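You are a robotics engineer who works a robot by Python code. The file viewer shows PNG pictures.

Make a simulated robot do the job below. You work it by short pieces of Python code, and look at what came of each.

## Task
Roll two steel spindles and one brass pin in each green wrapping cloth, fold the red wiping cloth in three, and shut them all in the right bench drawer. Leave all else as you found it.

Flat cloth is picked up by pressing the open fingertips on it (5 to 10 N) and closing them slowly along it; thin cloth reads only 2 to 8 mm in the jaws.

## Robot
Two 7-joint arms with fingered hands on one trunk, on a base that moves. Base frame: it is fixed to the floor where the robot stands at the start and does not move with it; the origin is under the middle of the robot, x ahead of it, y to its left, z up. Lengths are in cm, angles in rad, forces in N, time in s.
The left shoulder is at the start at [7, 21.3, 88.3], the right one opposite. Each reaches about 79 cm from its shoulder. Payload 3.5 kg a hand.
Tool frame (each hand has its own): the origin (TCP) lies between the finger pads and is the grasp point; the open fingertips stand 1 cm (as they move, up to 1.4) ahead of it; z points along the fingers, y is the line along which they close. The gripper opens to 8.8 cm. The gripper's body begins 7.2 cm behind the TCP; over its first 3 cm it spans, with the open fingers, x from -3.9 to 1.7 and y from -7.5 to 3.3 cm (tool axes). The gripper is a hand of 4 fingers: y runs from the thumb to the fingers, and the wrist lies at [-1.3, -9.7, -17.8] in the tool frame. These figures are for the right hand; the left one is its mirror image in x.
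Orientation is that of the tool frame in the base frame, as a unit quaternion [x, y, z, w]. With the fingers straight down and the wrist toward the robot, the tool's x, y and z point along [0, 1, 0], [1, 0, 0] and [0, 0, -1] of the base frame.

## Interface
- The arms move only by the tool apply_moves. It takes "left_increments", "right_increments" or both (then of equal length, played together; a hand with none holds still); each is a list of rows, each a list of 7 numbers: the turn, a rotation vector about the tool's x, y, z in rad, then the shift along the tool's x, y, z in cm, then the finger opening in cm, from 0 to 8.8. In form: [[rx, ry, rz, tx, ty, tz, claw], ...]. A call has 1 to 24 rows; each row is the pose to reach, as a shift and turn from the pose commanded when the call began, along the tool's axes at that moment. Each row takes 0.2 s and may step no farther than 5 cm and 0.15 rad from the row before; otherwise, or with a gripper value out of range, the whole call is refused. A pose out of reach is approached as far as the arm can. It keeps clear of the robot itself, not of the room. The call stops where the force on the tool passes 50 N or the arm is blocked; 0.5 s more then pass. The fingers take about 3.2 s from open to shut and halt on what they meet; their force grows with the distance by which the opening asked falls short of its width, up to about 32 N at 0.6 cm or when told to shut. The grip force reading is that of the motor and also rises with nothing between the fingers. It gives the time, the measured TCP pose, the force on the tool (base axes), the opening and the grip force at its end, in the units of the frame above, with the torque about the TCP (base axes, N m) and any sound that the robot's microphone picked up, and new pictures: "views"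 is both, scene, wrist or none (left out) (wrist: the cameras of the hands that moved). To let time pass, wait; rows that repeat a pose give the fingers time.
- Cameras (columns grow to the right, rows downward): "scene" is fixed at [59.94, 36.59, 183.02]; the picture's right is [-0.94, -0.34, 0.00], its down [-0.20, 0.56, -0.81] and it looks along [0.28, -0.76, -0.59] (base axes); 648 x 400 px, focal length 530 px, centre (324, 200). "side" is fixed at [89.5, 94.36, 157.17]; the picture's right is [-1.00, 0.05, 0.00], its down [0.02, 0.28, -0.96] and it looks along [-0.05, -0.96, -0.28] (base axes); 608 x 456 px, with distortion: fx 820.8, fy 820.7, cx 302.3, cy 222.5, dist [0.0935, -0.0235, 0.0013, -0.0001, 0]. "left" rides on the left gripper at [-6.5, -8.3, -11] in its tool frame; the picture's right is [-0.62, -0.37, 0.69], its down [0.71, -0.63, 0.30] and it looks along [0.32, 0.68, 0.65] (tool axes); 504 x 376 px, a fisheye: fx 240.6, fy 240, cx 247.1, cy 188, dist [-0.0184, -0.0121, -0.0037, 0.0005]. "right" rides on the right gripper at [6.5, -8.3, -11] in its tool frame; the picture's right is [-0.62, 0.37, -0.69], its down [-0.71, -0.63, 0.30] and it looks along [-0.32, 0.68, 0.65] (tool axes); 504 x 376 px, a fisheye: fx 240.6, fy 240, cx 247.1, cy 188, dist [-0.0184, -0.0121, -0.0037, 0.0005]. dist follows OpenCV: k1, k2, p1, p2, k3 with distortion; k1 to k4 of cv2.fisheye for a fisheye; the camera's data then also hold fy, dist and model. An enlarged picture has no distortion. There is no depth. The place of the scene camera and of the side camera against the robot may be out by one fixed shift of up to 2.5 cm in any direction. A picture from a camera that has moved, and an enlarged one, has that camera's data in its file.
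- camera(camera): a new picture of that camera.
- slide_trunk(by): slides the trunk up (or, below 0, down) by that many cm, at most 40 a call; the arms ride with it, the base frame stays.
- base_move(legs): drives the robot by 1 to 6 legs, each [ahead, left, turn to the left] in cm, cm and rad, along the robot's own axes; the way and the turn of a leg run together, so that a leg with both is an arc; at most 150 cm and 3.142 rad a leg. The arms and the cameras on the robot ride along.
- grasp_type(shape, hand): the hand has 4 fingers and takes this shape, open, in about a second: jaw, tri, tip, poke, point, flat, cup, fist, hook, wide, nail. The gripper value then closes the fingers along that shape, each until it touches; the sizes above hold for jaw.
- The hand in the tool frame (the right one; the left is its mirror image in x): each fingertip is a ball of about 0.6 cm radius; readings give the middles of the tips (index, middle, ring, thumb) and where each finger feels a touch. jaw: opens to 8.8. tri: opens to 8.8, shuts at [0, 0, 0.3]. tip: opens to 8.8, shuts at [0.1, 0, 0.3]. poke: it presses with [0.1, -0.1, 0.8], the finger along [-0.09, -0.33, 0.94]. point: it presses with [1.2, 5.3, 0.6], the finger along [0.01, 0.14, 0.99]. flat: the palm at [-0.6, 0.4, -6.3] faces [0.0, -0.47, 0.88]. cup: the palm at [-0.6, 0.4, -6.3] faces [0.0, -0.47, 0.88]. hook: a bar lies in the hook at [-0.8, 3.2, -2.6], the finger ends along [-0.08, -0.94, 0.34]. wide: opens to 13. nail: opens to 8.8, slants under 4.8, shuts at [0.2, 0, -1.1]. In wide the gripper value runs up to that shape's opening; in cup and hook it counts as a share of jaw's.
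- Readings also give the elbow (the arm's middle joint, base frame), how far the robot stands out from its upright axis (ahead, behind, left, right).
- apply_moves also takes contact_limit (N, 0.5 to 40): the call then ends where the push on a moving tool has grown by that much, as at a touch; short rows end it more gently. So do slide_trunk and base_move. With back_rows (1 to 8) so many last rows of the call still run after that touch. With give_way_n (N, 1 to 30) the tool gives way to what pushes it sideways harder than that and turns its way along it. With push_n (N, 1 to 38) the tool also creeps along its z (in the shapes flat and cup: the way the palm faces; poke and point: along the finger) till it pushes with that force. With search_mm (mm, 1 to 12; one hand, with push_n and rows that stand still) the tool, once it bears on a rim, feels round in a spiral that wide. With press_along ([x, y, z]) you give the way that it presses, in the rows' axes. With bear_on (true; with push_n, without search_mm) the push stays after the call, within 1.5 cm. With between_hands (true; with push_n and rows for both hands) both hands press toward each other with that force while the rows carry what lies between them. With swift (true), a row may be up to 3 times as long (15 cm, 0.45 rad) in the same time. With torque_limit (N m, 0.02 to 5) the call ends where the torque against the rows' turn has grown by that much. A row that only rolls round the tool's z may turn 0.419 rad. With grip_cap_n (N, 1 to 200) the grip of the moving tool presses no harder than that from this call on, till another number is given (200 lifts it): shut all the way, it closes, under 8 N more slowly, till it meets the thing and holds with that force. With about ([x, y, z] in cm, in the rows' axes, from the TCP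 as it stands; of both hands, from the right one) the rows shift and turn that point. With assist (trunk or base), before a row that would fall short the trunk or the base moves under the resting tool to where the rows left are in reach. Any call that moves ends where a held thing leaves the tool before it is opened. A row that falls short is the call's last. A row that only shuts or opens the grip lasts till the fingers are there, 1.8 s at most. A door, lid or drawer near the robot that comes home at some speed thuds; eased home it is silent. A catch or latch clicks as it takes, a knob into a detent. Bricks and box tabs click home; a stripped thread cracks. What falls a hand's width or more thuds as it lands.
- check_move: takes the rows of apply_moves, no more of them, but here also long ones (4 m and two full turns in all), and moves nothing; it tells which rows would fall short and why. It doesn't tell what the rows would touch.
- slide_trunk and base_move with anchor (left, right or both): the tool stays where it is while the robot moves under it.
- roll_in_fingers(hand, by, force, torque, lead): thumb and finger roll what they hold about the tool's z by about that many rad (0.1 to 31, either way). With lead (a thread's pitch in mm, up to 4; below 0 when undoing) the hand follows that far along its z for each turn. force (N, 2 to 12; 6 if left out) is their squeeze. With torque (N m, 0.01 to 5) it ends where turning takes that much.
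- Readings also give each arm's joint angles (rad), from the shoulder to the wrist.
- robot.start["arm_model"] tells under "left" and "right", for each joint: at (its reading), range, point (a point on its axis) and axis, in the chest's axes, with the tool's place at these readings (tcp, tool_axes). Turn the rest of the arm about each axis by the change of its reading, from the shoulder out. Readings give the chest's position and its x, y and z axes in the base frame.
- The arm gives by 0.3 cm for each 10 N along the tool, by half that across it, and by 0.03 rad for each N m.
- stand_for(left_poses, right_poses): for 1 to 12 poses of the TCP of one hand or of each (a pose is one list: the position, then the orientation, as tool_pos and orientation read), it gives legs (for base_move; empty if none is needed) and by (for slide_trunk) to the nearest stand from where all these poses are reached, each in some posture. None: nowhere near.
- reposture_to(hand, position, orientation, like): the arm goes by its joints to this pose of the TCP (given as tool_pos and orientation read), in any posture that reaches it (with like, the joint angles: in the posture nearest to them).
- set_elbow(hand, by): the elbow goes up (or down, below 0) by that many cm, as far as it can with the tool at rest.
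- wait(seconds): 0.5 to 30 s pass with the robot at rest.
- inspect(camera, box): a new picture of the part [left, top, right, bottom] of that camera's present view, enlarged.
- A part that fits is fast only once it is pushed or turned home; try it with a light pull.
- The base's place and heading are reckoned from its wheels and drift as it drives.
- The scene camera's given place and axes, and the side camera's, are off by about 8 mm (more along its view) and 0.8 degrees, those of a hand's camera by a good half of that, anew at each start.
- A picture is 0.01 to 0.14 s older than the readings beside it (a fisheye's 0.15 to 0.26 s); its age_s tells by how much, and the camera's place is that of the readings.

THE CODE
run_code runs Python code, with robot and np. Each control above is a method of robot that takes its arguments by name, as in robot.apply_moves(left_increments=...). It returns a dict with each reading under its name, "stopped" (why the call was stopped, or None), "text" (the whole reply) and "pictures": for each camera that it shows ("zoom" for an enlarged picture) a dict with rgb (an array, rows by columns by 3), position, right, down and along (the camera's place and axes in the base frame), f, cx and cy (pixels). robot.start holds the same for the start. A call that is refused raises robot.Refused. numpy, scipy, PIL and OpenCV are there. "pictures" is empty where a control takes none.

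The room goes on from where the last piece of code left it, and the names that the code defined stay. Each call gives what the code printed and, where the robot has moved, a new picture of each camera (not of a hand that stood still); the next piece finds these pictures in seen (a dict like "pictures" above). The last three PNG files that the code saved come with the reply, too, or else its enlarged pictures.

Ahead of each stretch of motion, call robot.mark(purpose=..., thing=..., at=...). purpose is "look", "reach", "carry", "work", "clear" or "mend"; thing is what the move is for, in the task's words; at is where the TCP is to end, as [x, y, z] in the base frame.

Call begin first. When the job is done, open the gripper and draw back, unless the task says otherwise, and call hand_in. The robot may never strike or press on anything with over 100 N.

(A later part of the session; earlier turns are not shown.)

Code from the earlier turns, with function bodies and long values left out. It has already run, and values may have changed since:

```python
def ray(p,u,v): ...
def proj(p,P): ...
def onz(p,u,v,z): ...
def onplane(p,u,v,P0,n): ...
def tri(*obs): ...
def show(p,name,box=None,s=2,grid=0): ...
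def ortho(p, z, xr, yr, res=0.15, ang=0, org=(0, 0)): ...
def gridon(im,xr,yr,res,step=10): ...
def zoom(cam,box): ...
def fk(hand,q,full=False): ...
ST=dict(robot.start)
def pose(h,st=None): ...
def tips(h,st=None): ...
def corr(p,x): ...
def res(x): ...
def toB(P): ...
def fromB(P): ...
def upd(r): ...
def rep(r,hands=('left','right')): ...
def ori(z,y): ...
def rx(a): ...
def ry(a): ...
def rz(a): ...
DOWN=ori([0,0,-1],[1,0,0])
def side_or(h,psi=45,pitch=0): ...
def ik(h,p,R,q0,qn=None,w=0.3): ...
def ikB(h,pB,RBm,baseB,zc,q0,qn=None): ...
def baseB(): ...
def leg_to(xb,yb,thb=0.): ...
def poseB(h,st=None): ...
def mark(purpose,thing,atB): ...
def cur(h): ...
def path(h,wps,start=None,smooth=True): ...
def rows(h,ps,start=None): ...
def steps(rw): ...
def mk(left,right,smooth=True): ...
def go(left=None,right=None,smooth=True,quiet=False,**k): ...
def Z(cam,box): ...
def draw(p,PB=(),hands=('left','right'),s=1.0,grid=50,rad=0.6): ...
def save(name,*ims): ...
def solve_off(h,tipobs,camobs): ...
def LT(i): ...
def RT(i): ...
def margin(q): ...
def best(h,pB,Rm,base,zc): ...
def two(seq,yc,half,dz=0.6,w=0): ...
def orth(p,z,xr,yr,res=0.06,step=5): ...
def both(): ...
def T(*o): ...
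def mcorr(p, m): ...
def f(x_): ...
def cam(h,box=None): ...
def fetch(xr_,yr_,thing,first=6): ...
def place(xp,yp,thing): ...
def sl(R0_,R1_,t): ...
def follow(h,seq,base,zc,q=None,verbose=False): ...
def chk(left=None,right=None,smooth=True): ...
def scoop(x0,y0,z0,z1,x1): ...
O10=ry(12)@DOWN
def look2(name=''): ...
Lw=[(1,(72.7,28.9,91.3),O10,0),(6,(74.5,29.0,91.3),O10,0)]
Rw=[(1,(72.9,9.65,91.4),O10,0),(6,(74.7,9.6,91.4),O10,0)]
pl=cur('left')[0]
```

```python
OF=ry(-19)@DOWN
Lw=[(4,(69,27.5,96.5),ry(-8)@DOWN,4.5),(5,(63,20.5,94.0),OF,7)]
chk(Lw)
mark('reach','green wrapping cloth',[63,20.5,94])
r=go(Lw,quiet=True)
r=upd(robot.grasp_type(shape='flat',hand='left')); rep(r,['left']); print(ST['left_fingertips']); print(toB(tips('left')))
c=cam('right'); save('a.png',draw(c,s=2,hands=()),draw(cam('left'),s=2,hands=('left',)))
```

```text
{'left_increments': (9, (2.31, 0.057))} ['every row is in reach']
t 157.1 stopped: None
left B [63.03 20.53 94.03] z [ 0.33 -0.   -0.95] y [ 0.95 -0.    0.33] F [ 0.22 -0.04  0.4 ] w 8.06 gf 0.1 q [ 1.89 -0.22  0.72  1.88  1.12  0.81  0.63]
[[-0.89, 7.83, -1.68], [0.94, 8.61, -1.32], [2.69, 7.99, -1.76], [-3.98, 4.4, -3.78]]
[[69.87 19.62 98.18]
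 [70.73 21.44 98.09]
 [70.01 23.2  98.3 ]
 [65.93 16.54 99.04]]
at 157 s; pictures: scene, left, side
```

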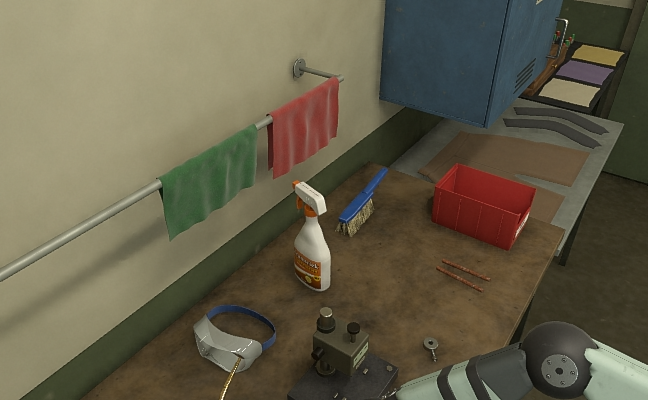

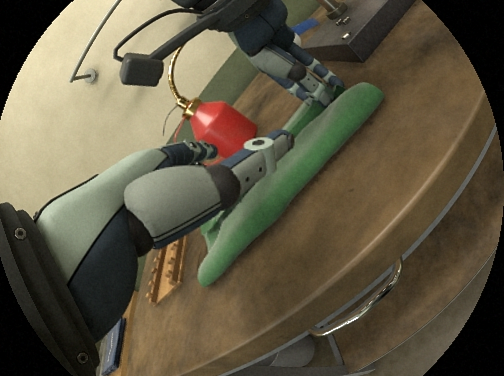

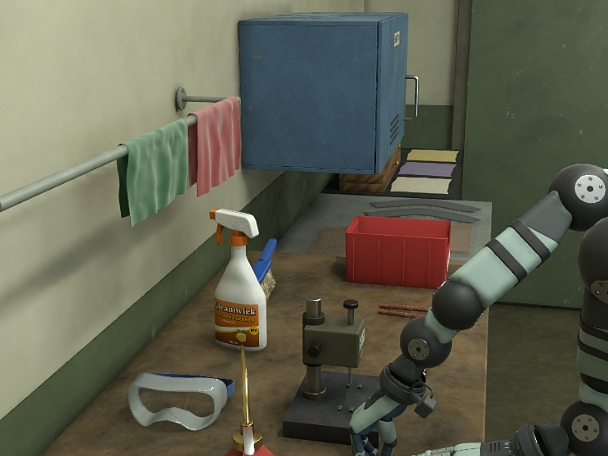

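```python
c=cam('right',[0,0,250,300]); save('d.png',draw(c,s=1.6,hands=()),draw(Z('side',[330,340,560,456]),s=1.3,hands=()))
```

```text
at 157 s; pictures: d.png
```

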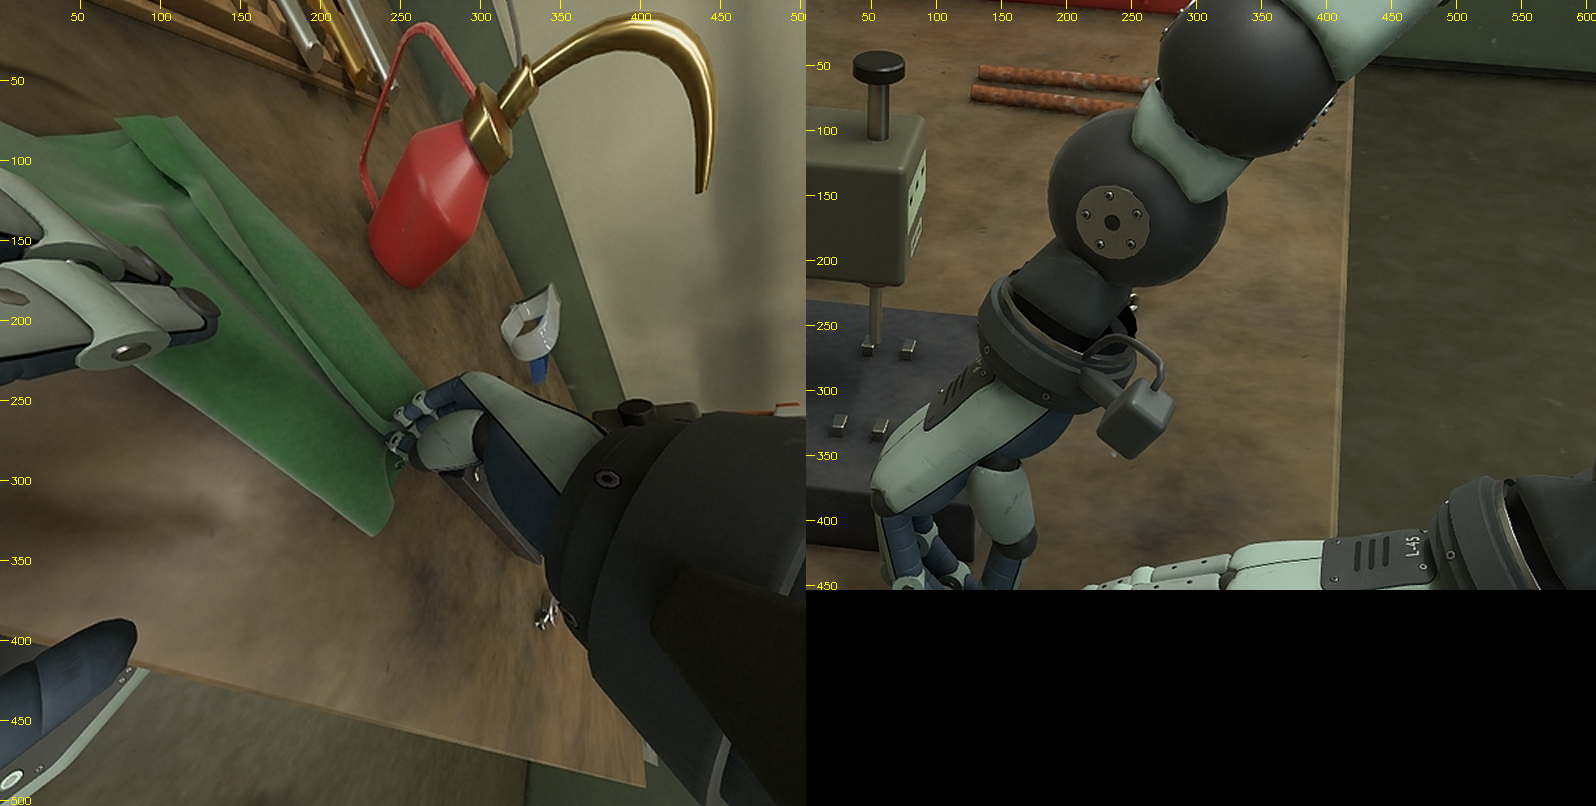

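```python
OF=ry(-27)@DOWN
Lw=[(5,(66.3,19.0,88.6),OF,8.8)]
chk(Lw+[(4,(66.3,19,87),OF,8.8),(6,(72,19,87),OF,8.8)])
mark('reach','green wrapping cloth',[66.3,19,87.4])
r=go(Lw,quiet=True)
r=go([(5,(66.3,19.0,86.9),OF,8.8)],contact_limit=3.5)
print(toB(tips('left')))
def look3():
    c=cam('right',[60,20,300,340]); b=cam('left',[170,40,420,300]); save('d.png',draw(b,s=1.5,hands=()),draw(c,s=1.5,hands=()))
    save('e.png',orth(cam('right'),90.9,(58,88),(3,37),0.05))
look3()
```

```text
{'left_increments': (15, (1.79, 0.028))} ['every row is in reach']
t 160.0 stopped: None
left B [66.34 19.   86.95] z [ 0.45 -0.   -0.89] y [ 0.89 -0.    0.45] F [ 0.47 -0.18  0.2 ] w 8.06 gf 0.1 q [ 1.55 -0.22  0.69  1.52  1.05  1.07  0.4 ]
[[72.58 17.96 92.46]
 [73.54 19.83 92.44]
 [72.68 21.74 92.51]
 [68.72 15.6  92.68]]
at 160 s; pictures: scene, left, side, d.png, e.png
```

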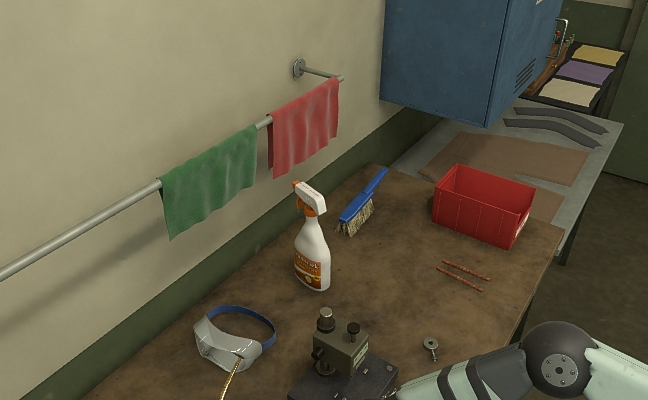

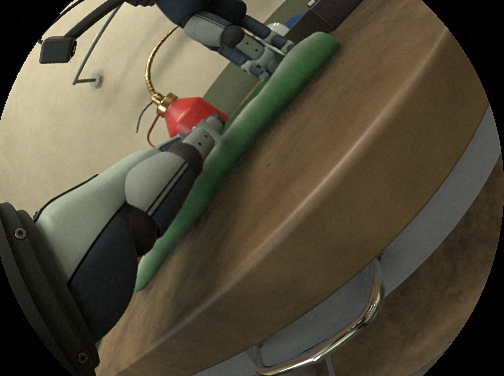

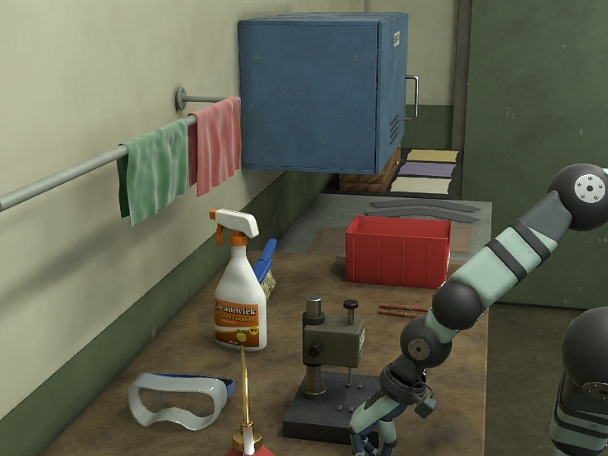

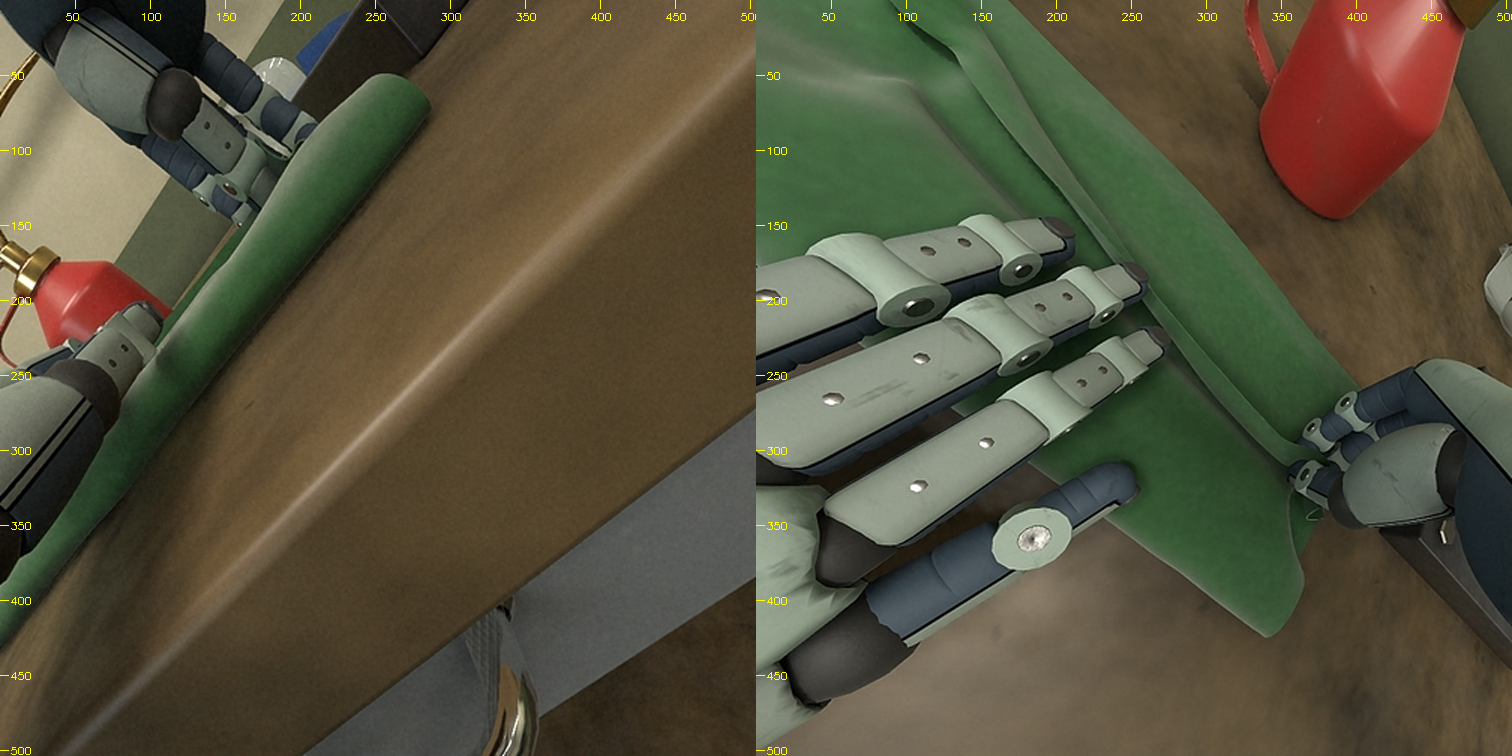

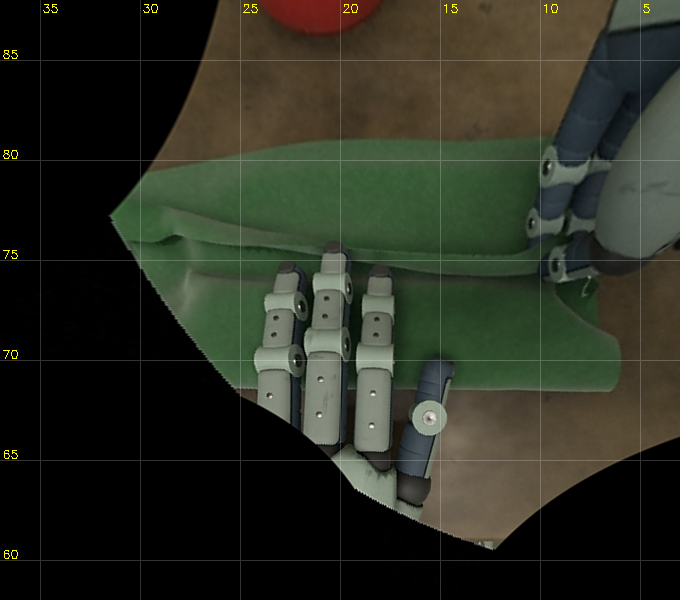

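```python
mark('work','green wrapping cloth',[70.8,19,86.3])
r=go([(2,(66.3,19.0,86.5),OF,8.8),(9,(70.3,19.0,86.25),OF,8.8)],smooth=False,contact_limit=12)
print(toB(tips('left')),ST['left_fingertips'],toB(ST['right_wrist_force']))
look3()
```

```text
t 162.7 stopped: None
left B [70.25 18.88 86.53] z [ 0.46 -0.   -0.89] y [0.89 0.01 0.46] F [-0.37 -0.52  5.7 ] w 8.06 gf 0.1 q [ 1.55 -0.21  0.62  1.38  0.81  0.98  0.21]
left_touch [None, None, None, [-2.31, 2.3, -5.07]]
['left_touch: [-, -, -, [-2.31, 2.3, -5.07]]']
[[76.45 17.92 92.09]
 [77.4  19.8  92.07]
 [76.53 21.7  92.12]
 [72.74 15.54 92.37]] [[-1.03, 8.06, -2.07], [0.84, 8.9, -1.62], [2.75, 8.17, -2.08], [-3.4, 4.87, -4.02]] [ 0.68 -0.53  3.7 ]
at 163 s; pictures: scene, left, side, d.png, e.png
```

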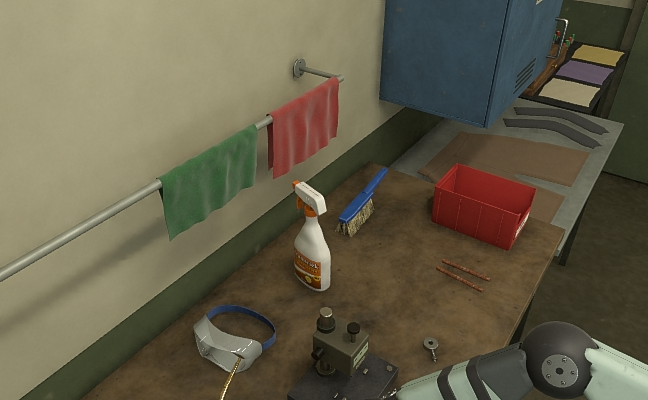

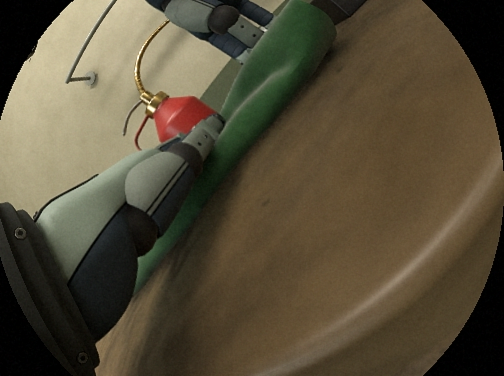

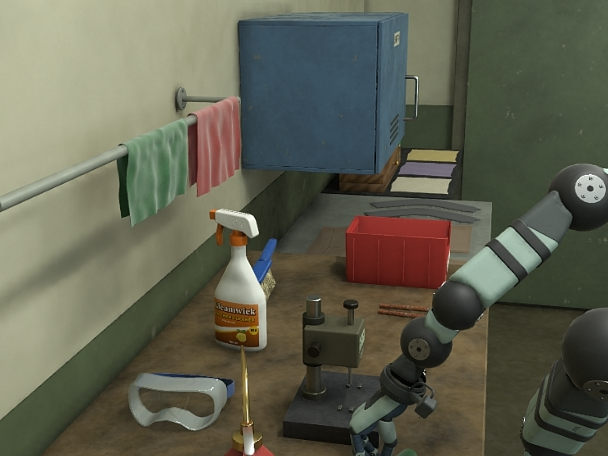

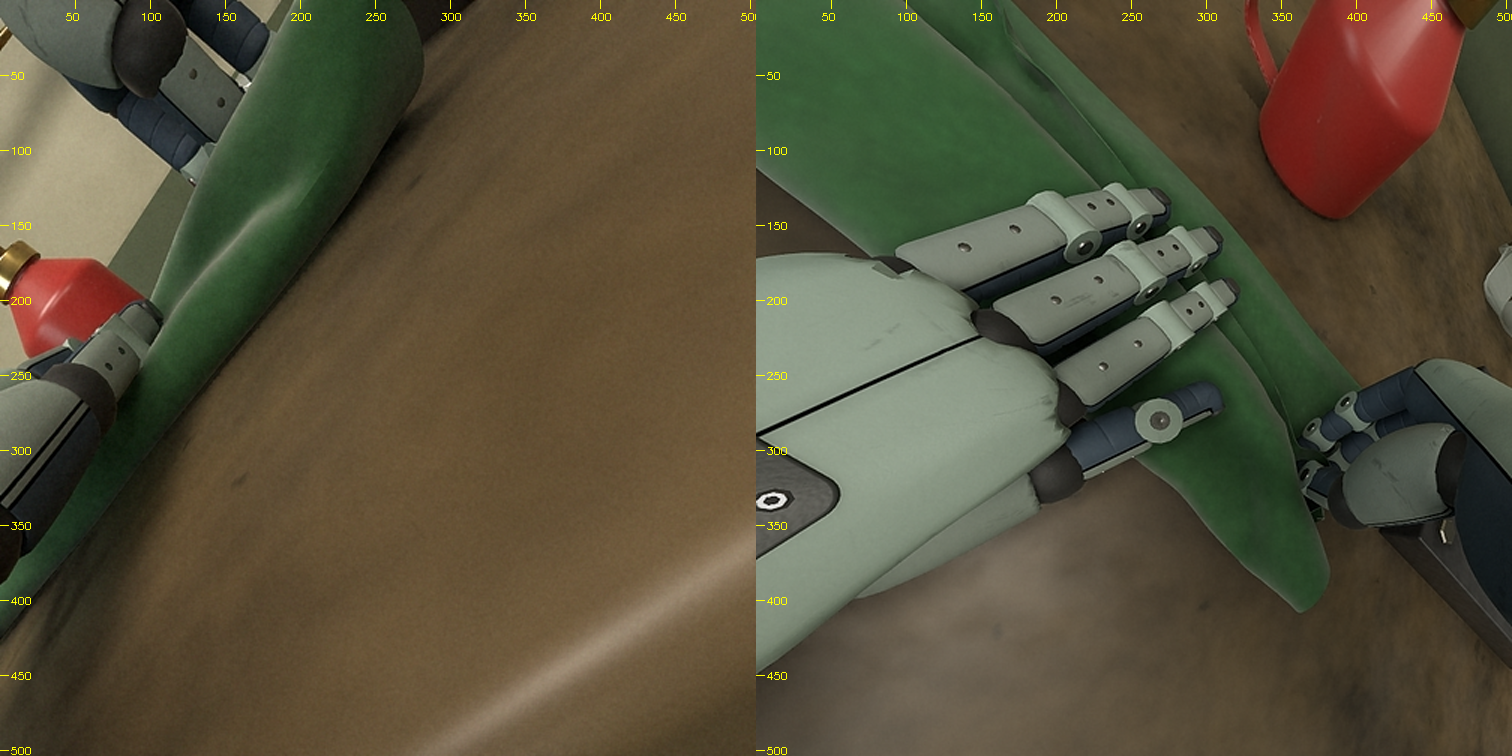

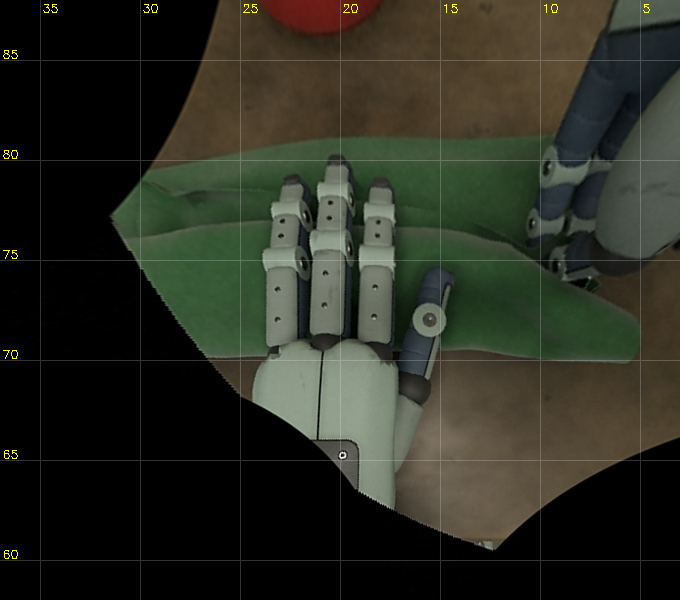

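```python
pr=cur('right')[0]
mark('clear','green wrapping cloth',[73,6,99])
Rw=[(1,pr+[0.2,0,0.3],O10,0),(4,pr+[1.3,0,0.6],O10,2.2),(3,pr+[1.8,-0.8,4.0],O10,2.2),(4,(74,7.5,99),rz(12)@ry(14)@DOWN,2.2)]
r=go(None,Rw)
c=cam('right',[40,20,330,340]); save('d.png',draw(c,s=2,hands=()))
save('e.png',orth(cam('right'),90.9,(58,88),(3,37),0.04))
```

```text
t 166.5 stopped: None
right B [73.99  7.55 98.84] z [-0.23 -0.05 -0.97] y [ 0.95  0.21 -0.24] F [-0.5  -0.77 -0.7 ] w 2.21 gf 0.1 q [ 2.02  0.1   0.51  1.29  0.45 -0.31 -0.42]
left_touch [None, None, None, [-2.75, 2.57, -4.62]]
['left_touch: [-, -, -, [-2.75, 2.57, -4.62]]']
at 167 s; pictures: scene, right, side, d.png, e.png
```

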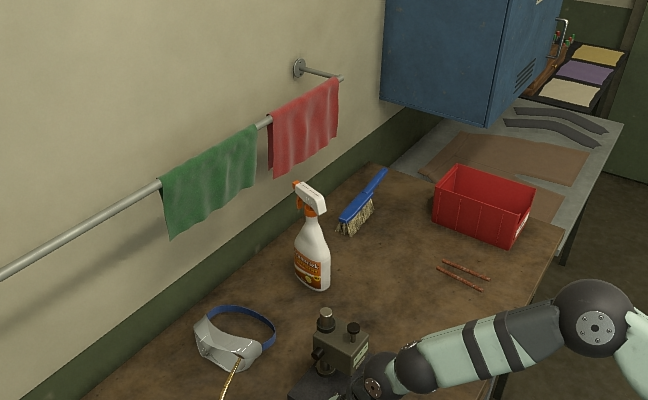

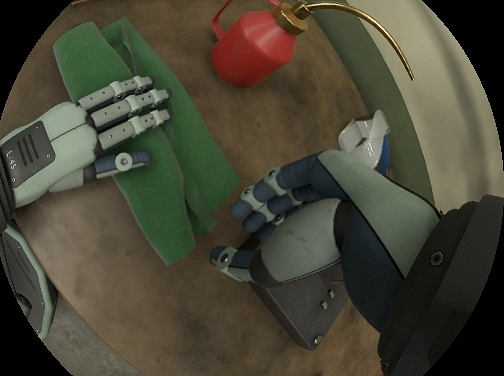

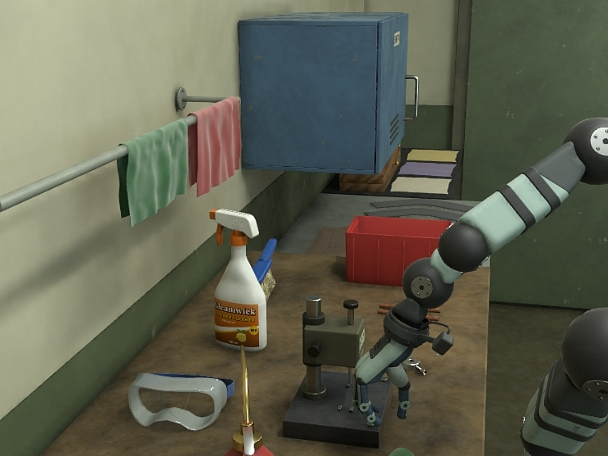

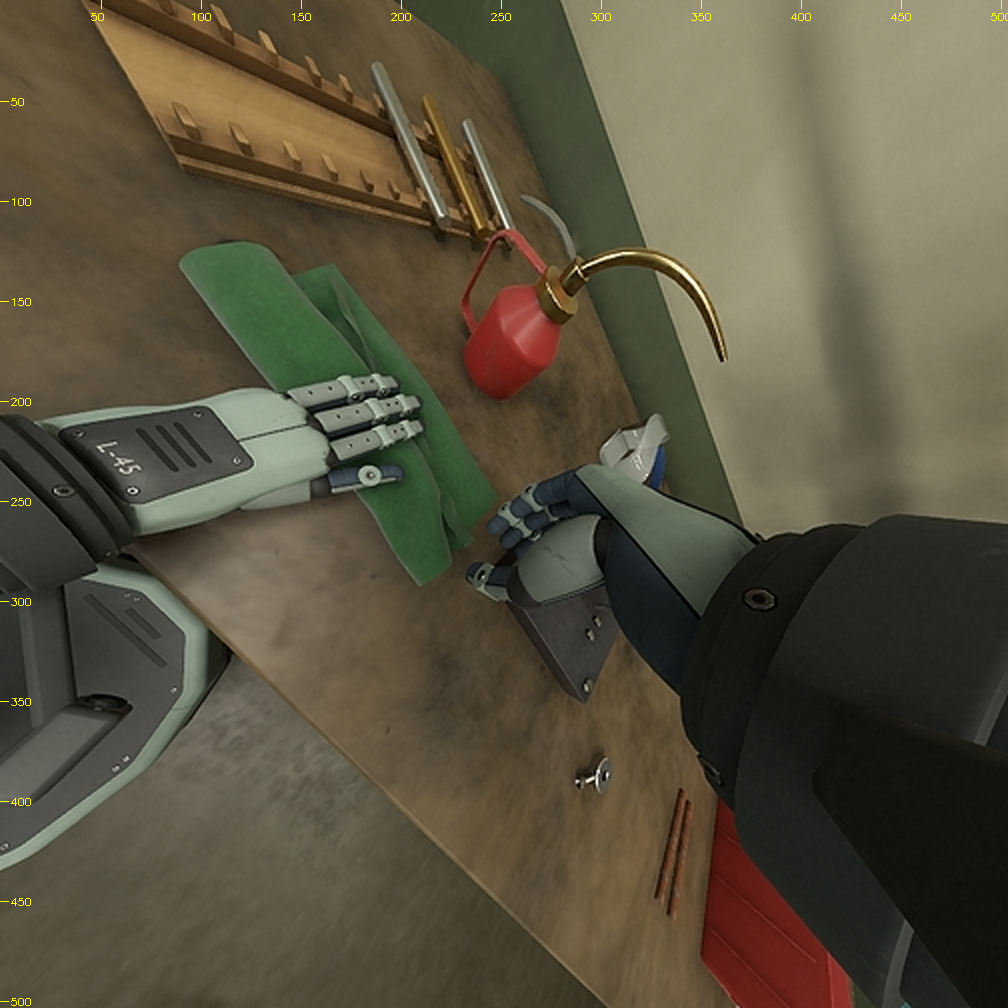

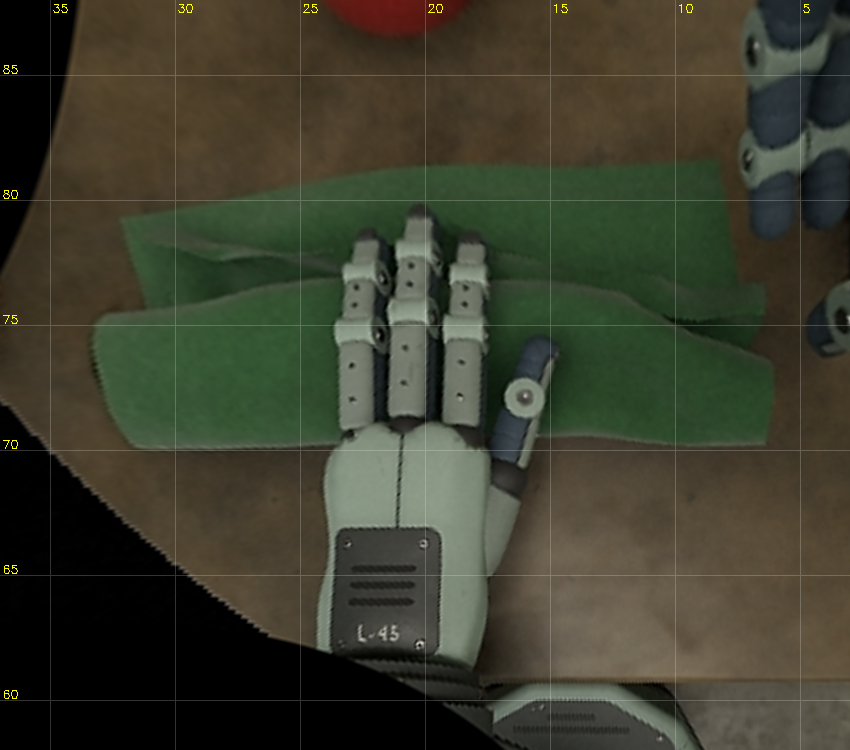

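```python
pl=cur('left')[0]
Lw=[(12,pl+[7.0,0.1,0.15],cur('left')[1],8.8)]
chk(Lw)
mark('work','green wrapping cloth',Lw[-1][1])
r=go(Lw,smooth=False,contact_limit=12)
print(toB(tips('left')))
save('e.png',orth(cam('right'),90.9,(58,88),(3,37),0.04))
```

```text
{'left_increments': (12, (0.58, 0.0))} ['every row is in reach']
t 169.8 stopped: None
left B [77.39 19.04 86.69] z [ 0.46 -0.   -0.89] y [0.89 0.01 0.46] F [-0.23  1.5   7.3 ] w 8.06 gf 0.1 q [ 1.52 -0.22  0.53  1.09  0.55  0.77 -0.03]
[[83.6  18.08 92.24]
 [84.54 19.95 92.22]
 [83.67 21.86 92.28]
 [79.75 15.85 92.33]]
at 170 s; pictures: scene, left, side, e.png
```

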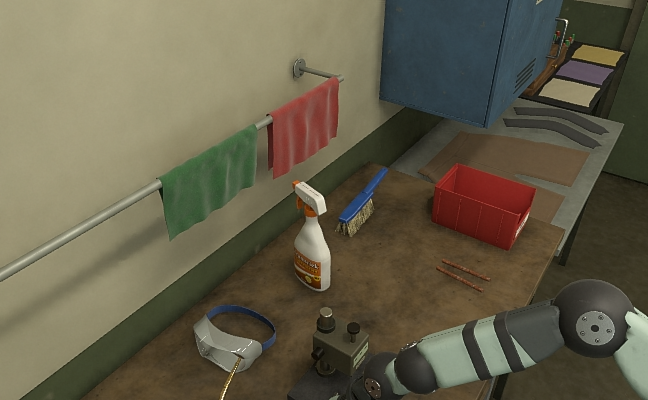

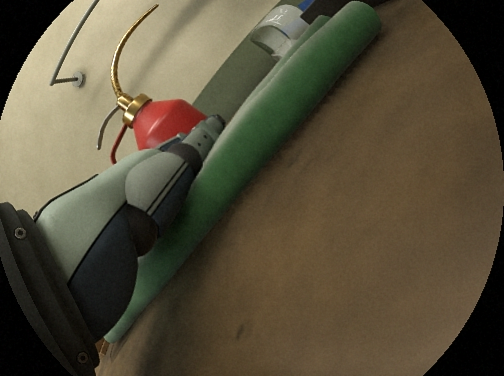

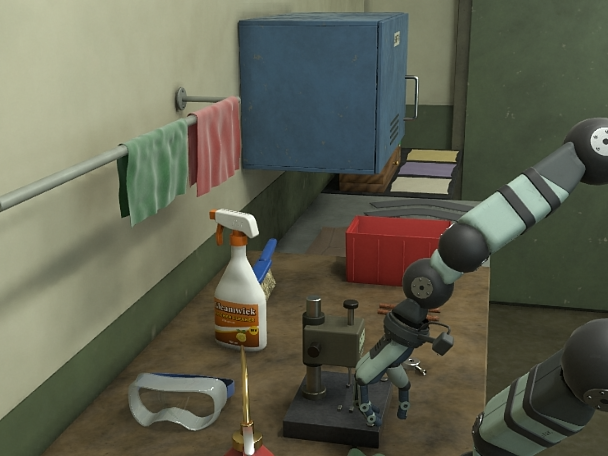

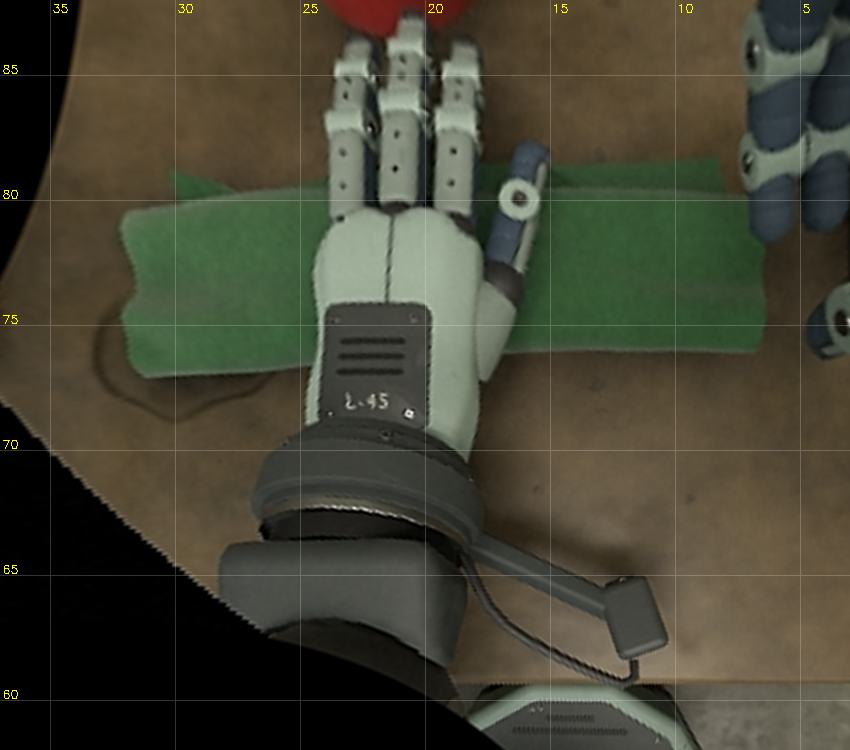

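```python
pl,Rl,_=cur('left')
mark('reach','green wrapping cloth',[71.5,19,90])
r=go([(3,pl+[-0.3,0,2.2],Rl,8.8),(4,(71.0,19,90.0),ry(-22)@DOWN,8.8)])
c=cam('right',[50,0,270,290]); b=cam('left',[100,0,420,330]); save('d.png',draw(b,s=1.5,hands=()),draw(c,s=1.5,hands=()))
save('e.png',orth(cam('right'),90.9,(58,88),(3,37),0.04))
save('f.png',draw(Z('side',[300,400,420,456]),s=1.5,hands=()))
```

```text
t 171.7 stopped: None
left B [70.87 19.01 89.63] z [ 0.37  0.   -0.93] y [ 0.93 -0.    0.37] F [0.36 0.21 0.3 ] w 8.06 gf 0.0 q [ 1.68 -0.15  0.69  1.47  0.8   0.83  0.13]
at 172 s; pictures: scene, left, side, d.png, e.png, f.png
```

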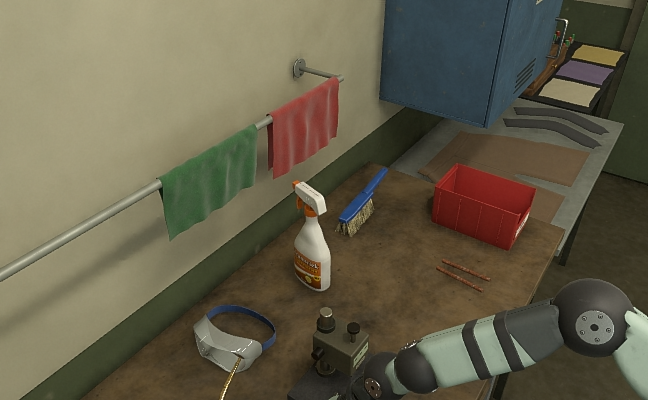

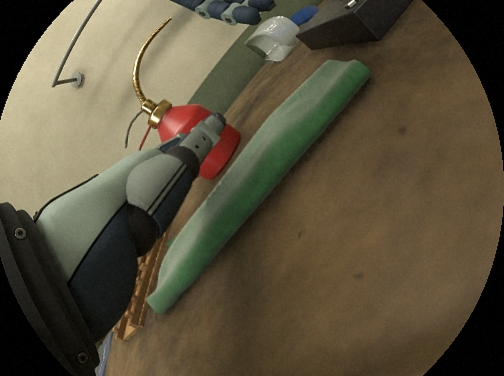

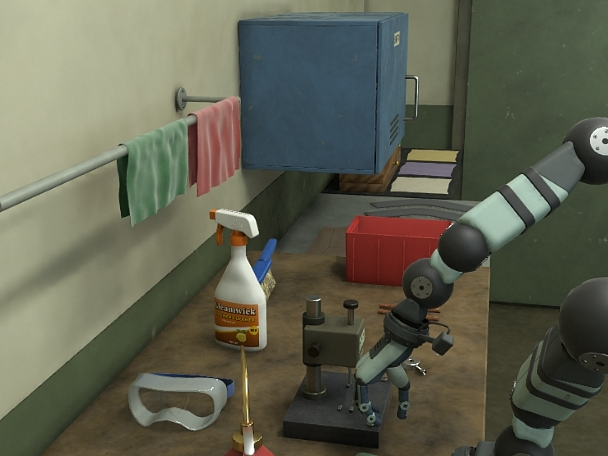

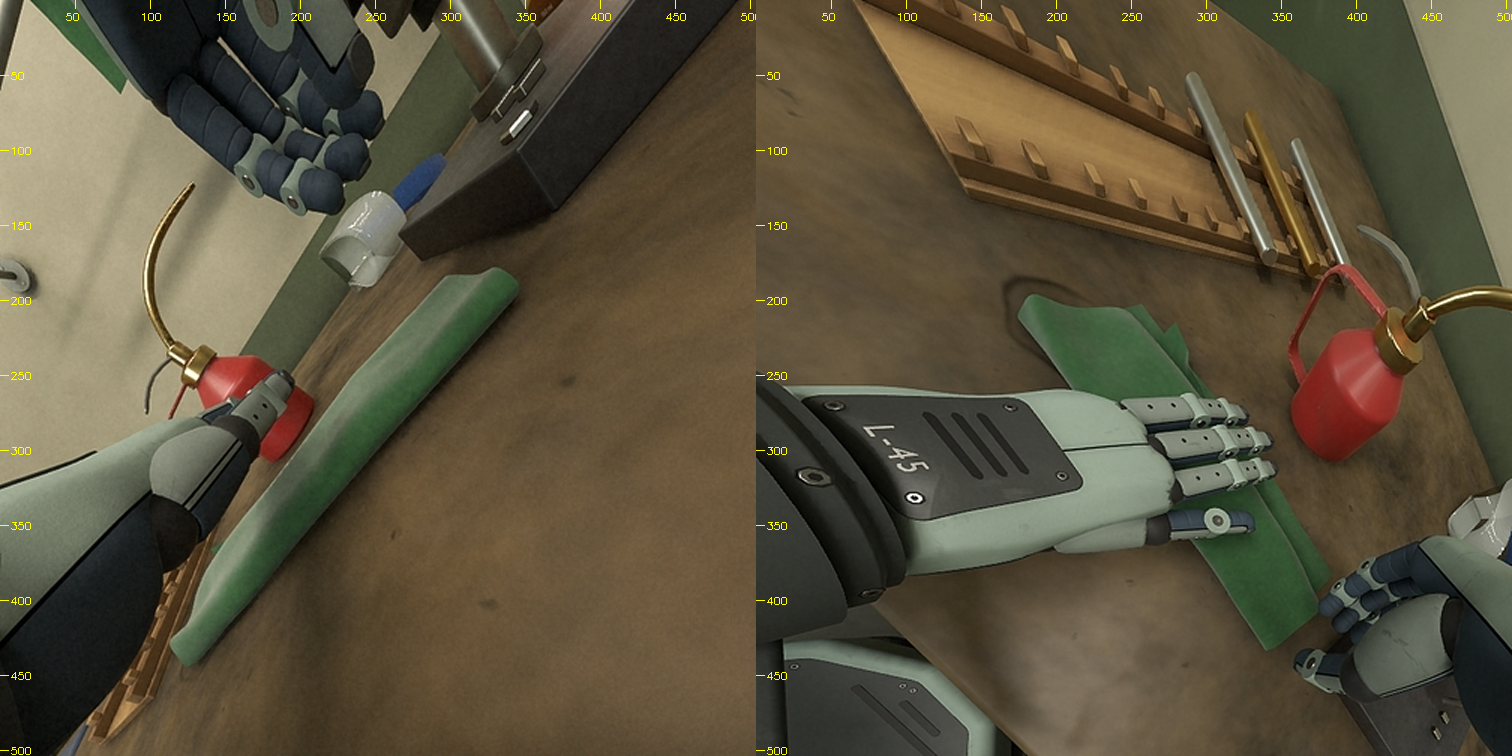

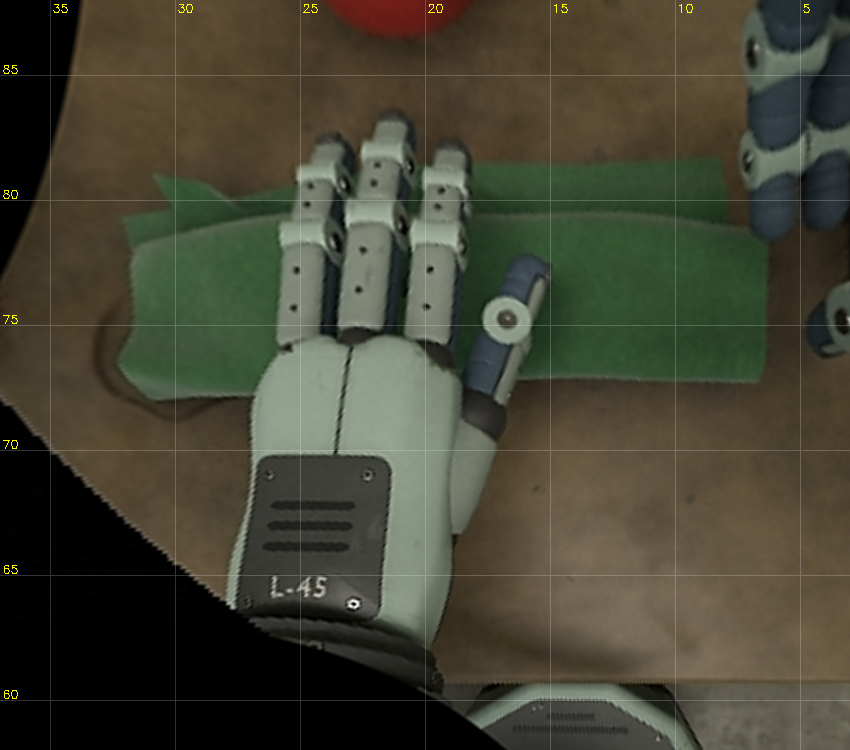

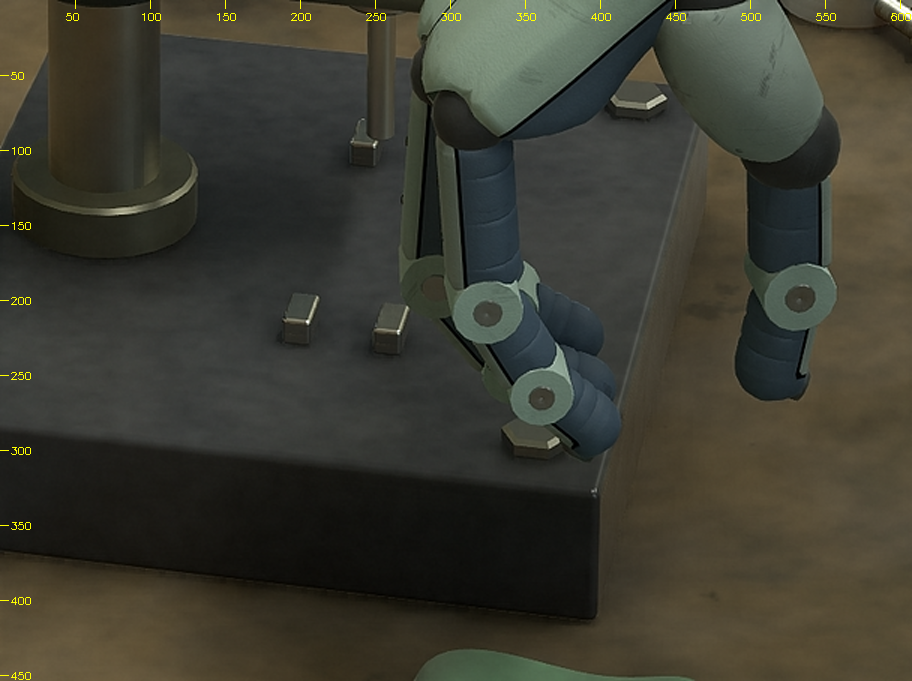

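```python
mark('mend','green wrapping cloth',[65.5,19,86.4])
r=go([(4,(76.0,19,88.3),OF,8.8)],quiet=True)
r=go([(5,(76.0,19,86.35),OF,8.8)],contact_limit=6)
pl,Rl,_=cur('left')
r=go([(16,pl+[-10.3,0,-0.1],Rl,8.8)],smooth=False,contact_limit=12)
save('e.png',orth(cam('right'),90.9,(58,88),(3,37),0.04))
```

```text
t 174.5 stopped: None
left B [76.02 18.98 86.59] z [ 0.46  0.   -0.89] y [0.89 0.01 0.46] F [ 0.63 -0.02  5.3 ] w 8.06 gf 0.1 q [ 1.53 -0.22  0.55  1.15  0.59  0.81  0.01]
t 179.1 stopped: None
left B [65.71 18.95 86.49] z [ 0.46  0.   -0.89] y [0.89 0.   0.46] F [ 0.33 -0.42  4.1 ] w 0.0 gf 0.0 q [ 1.48 -0.14  0.79  1.52  1.06  1.17  0.29]
at 180 s; pictures: scene, left, side, e.png
```

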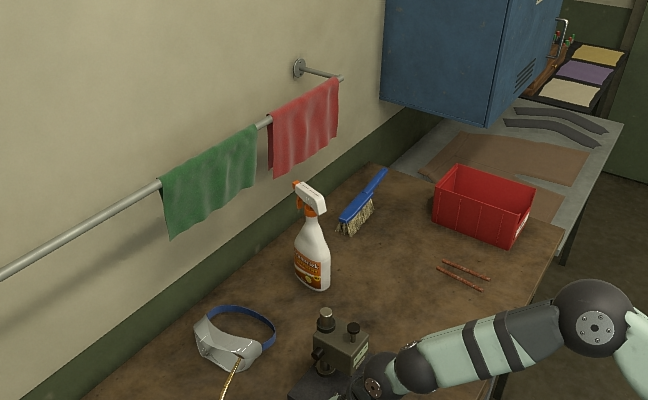

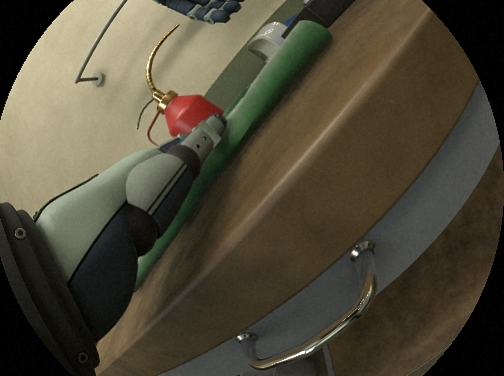

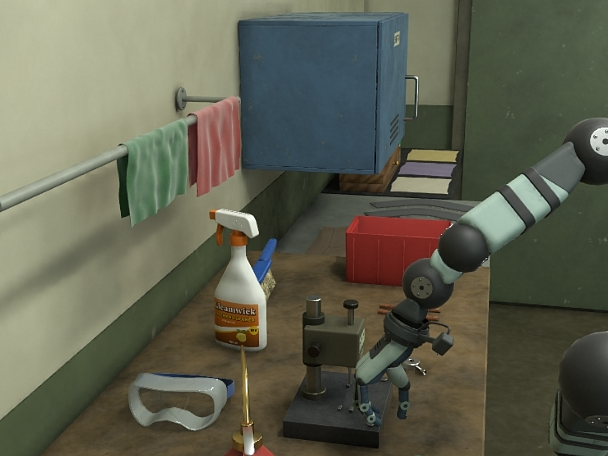

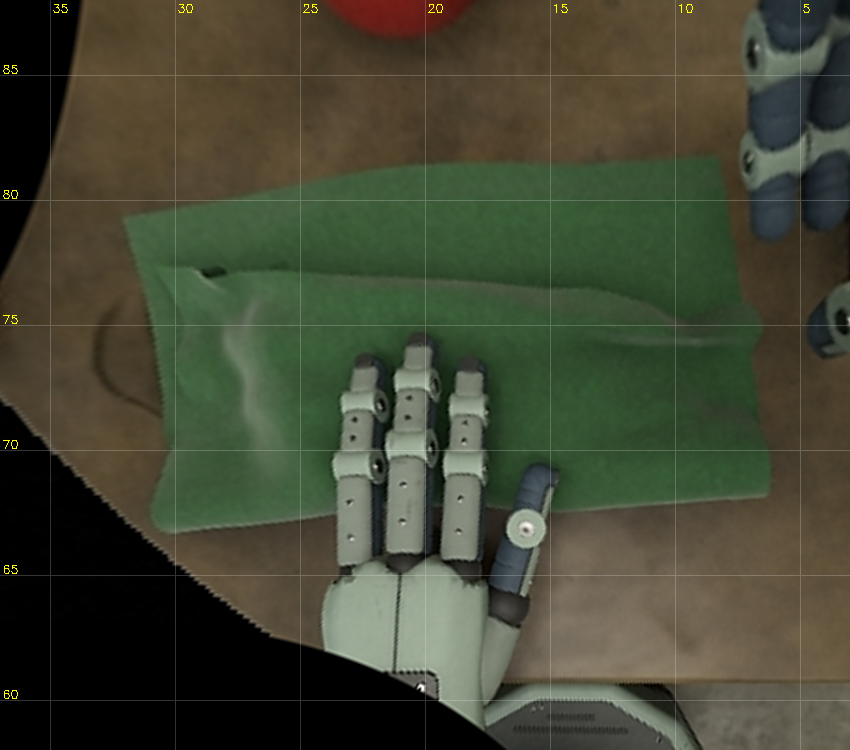

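```python
c=cam('right',[20,0,210,190]); c2=cam('right',[90,130,250,290]); save('d.png',draw(c,s=1.6,hands=()),draw(c2,s=1.6,hands=()))
print(toB(tips('left')),ST['left_fingertips'])
```

```text
[[71.99 18.02 92.24]
 [72.85 19.83 92.04]
 [71.98 21.74 92.11]
 [68.1  15.45 92.03]] [[-0.97, 8.22, -2.2], [0.84, 8.9, -1.62], [2.75, 8.17, -2.08], [-3.52, 4.66, -3.82]]
at 180 s; pictures: d.png
```

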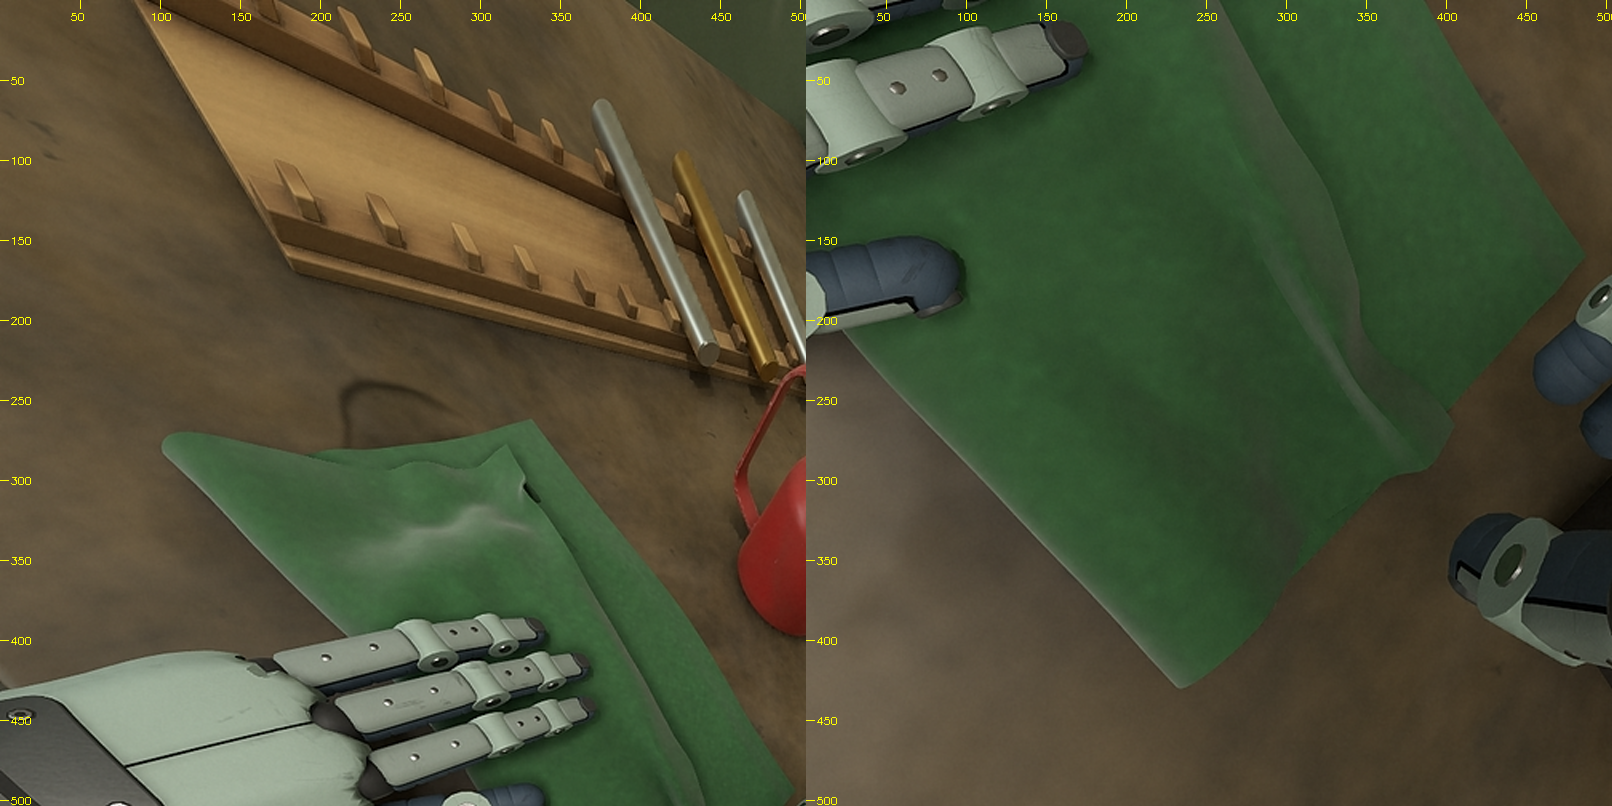

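```python
pl,Rl,_=cur('left')
mark('mend','green wrapping cloth',[71.5,19,95.5])
r=go([(2,pl+[0,0,2],Rl,8.8),(6,(71,19,95.5),ry(-3)@DOWN,8.8)],quiet=True)
r=upd(robot.grasp_type(shape='jaw',hand='left')); rep(r,['left'])
c=cam('right',[40,20,260,280]); b=cam('left',[180,60,440,340]); save('d.png',draw(b,s=1.5,hands=()),draw(c,s=1.5,hands=()))
b0,c0=cam('left'),cam('right')
save('e.png',orth(b0,91.6,(58,88),(3,37),0.05),orth(c0,91.6,(58,88),(3,37),0.05))
```

```text
t 182.6 stopped: None
left B [71.01 19.03 95.22] z [ 0.04  0.   -1.  ] y [1.   0.   0.04] F [0.4  0.43 0.  ] w 8.33 gf 0.0 q [ 1.8   0.01  0.97  1.42  0.91  0.38 -0.14]
at 183 s; pictures: scene, left, side, d.png, e.png
```

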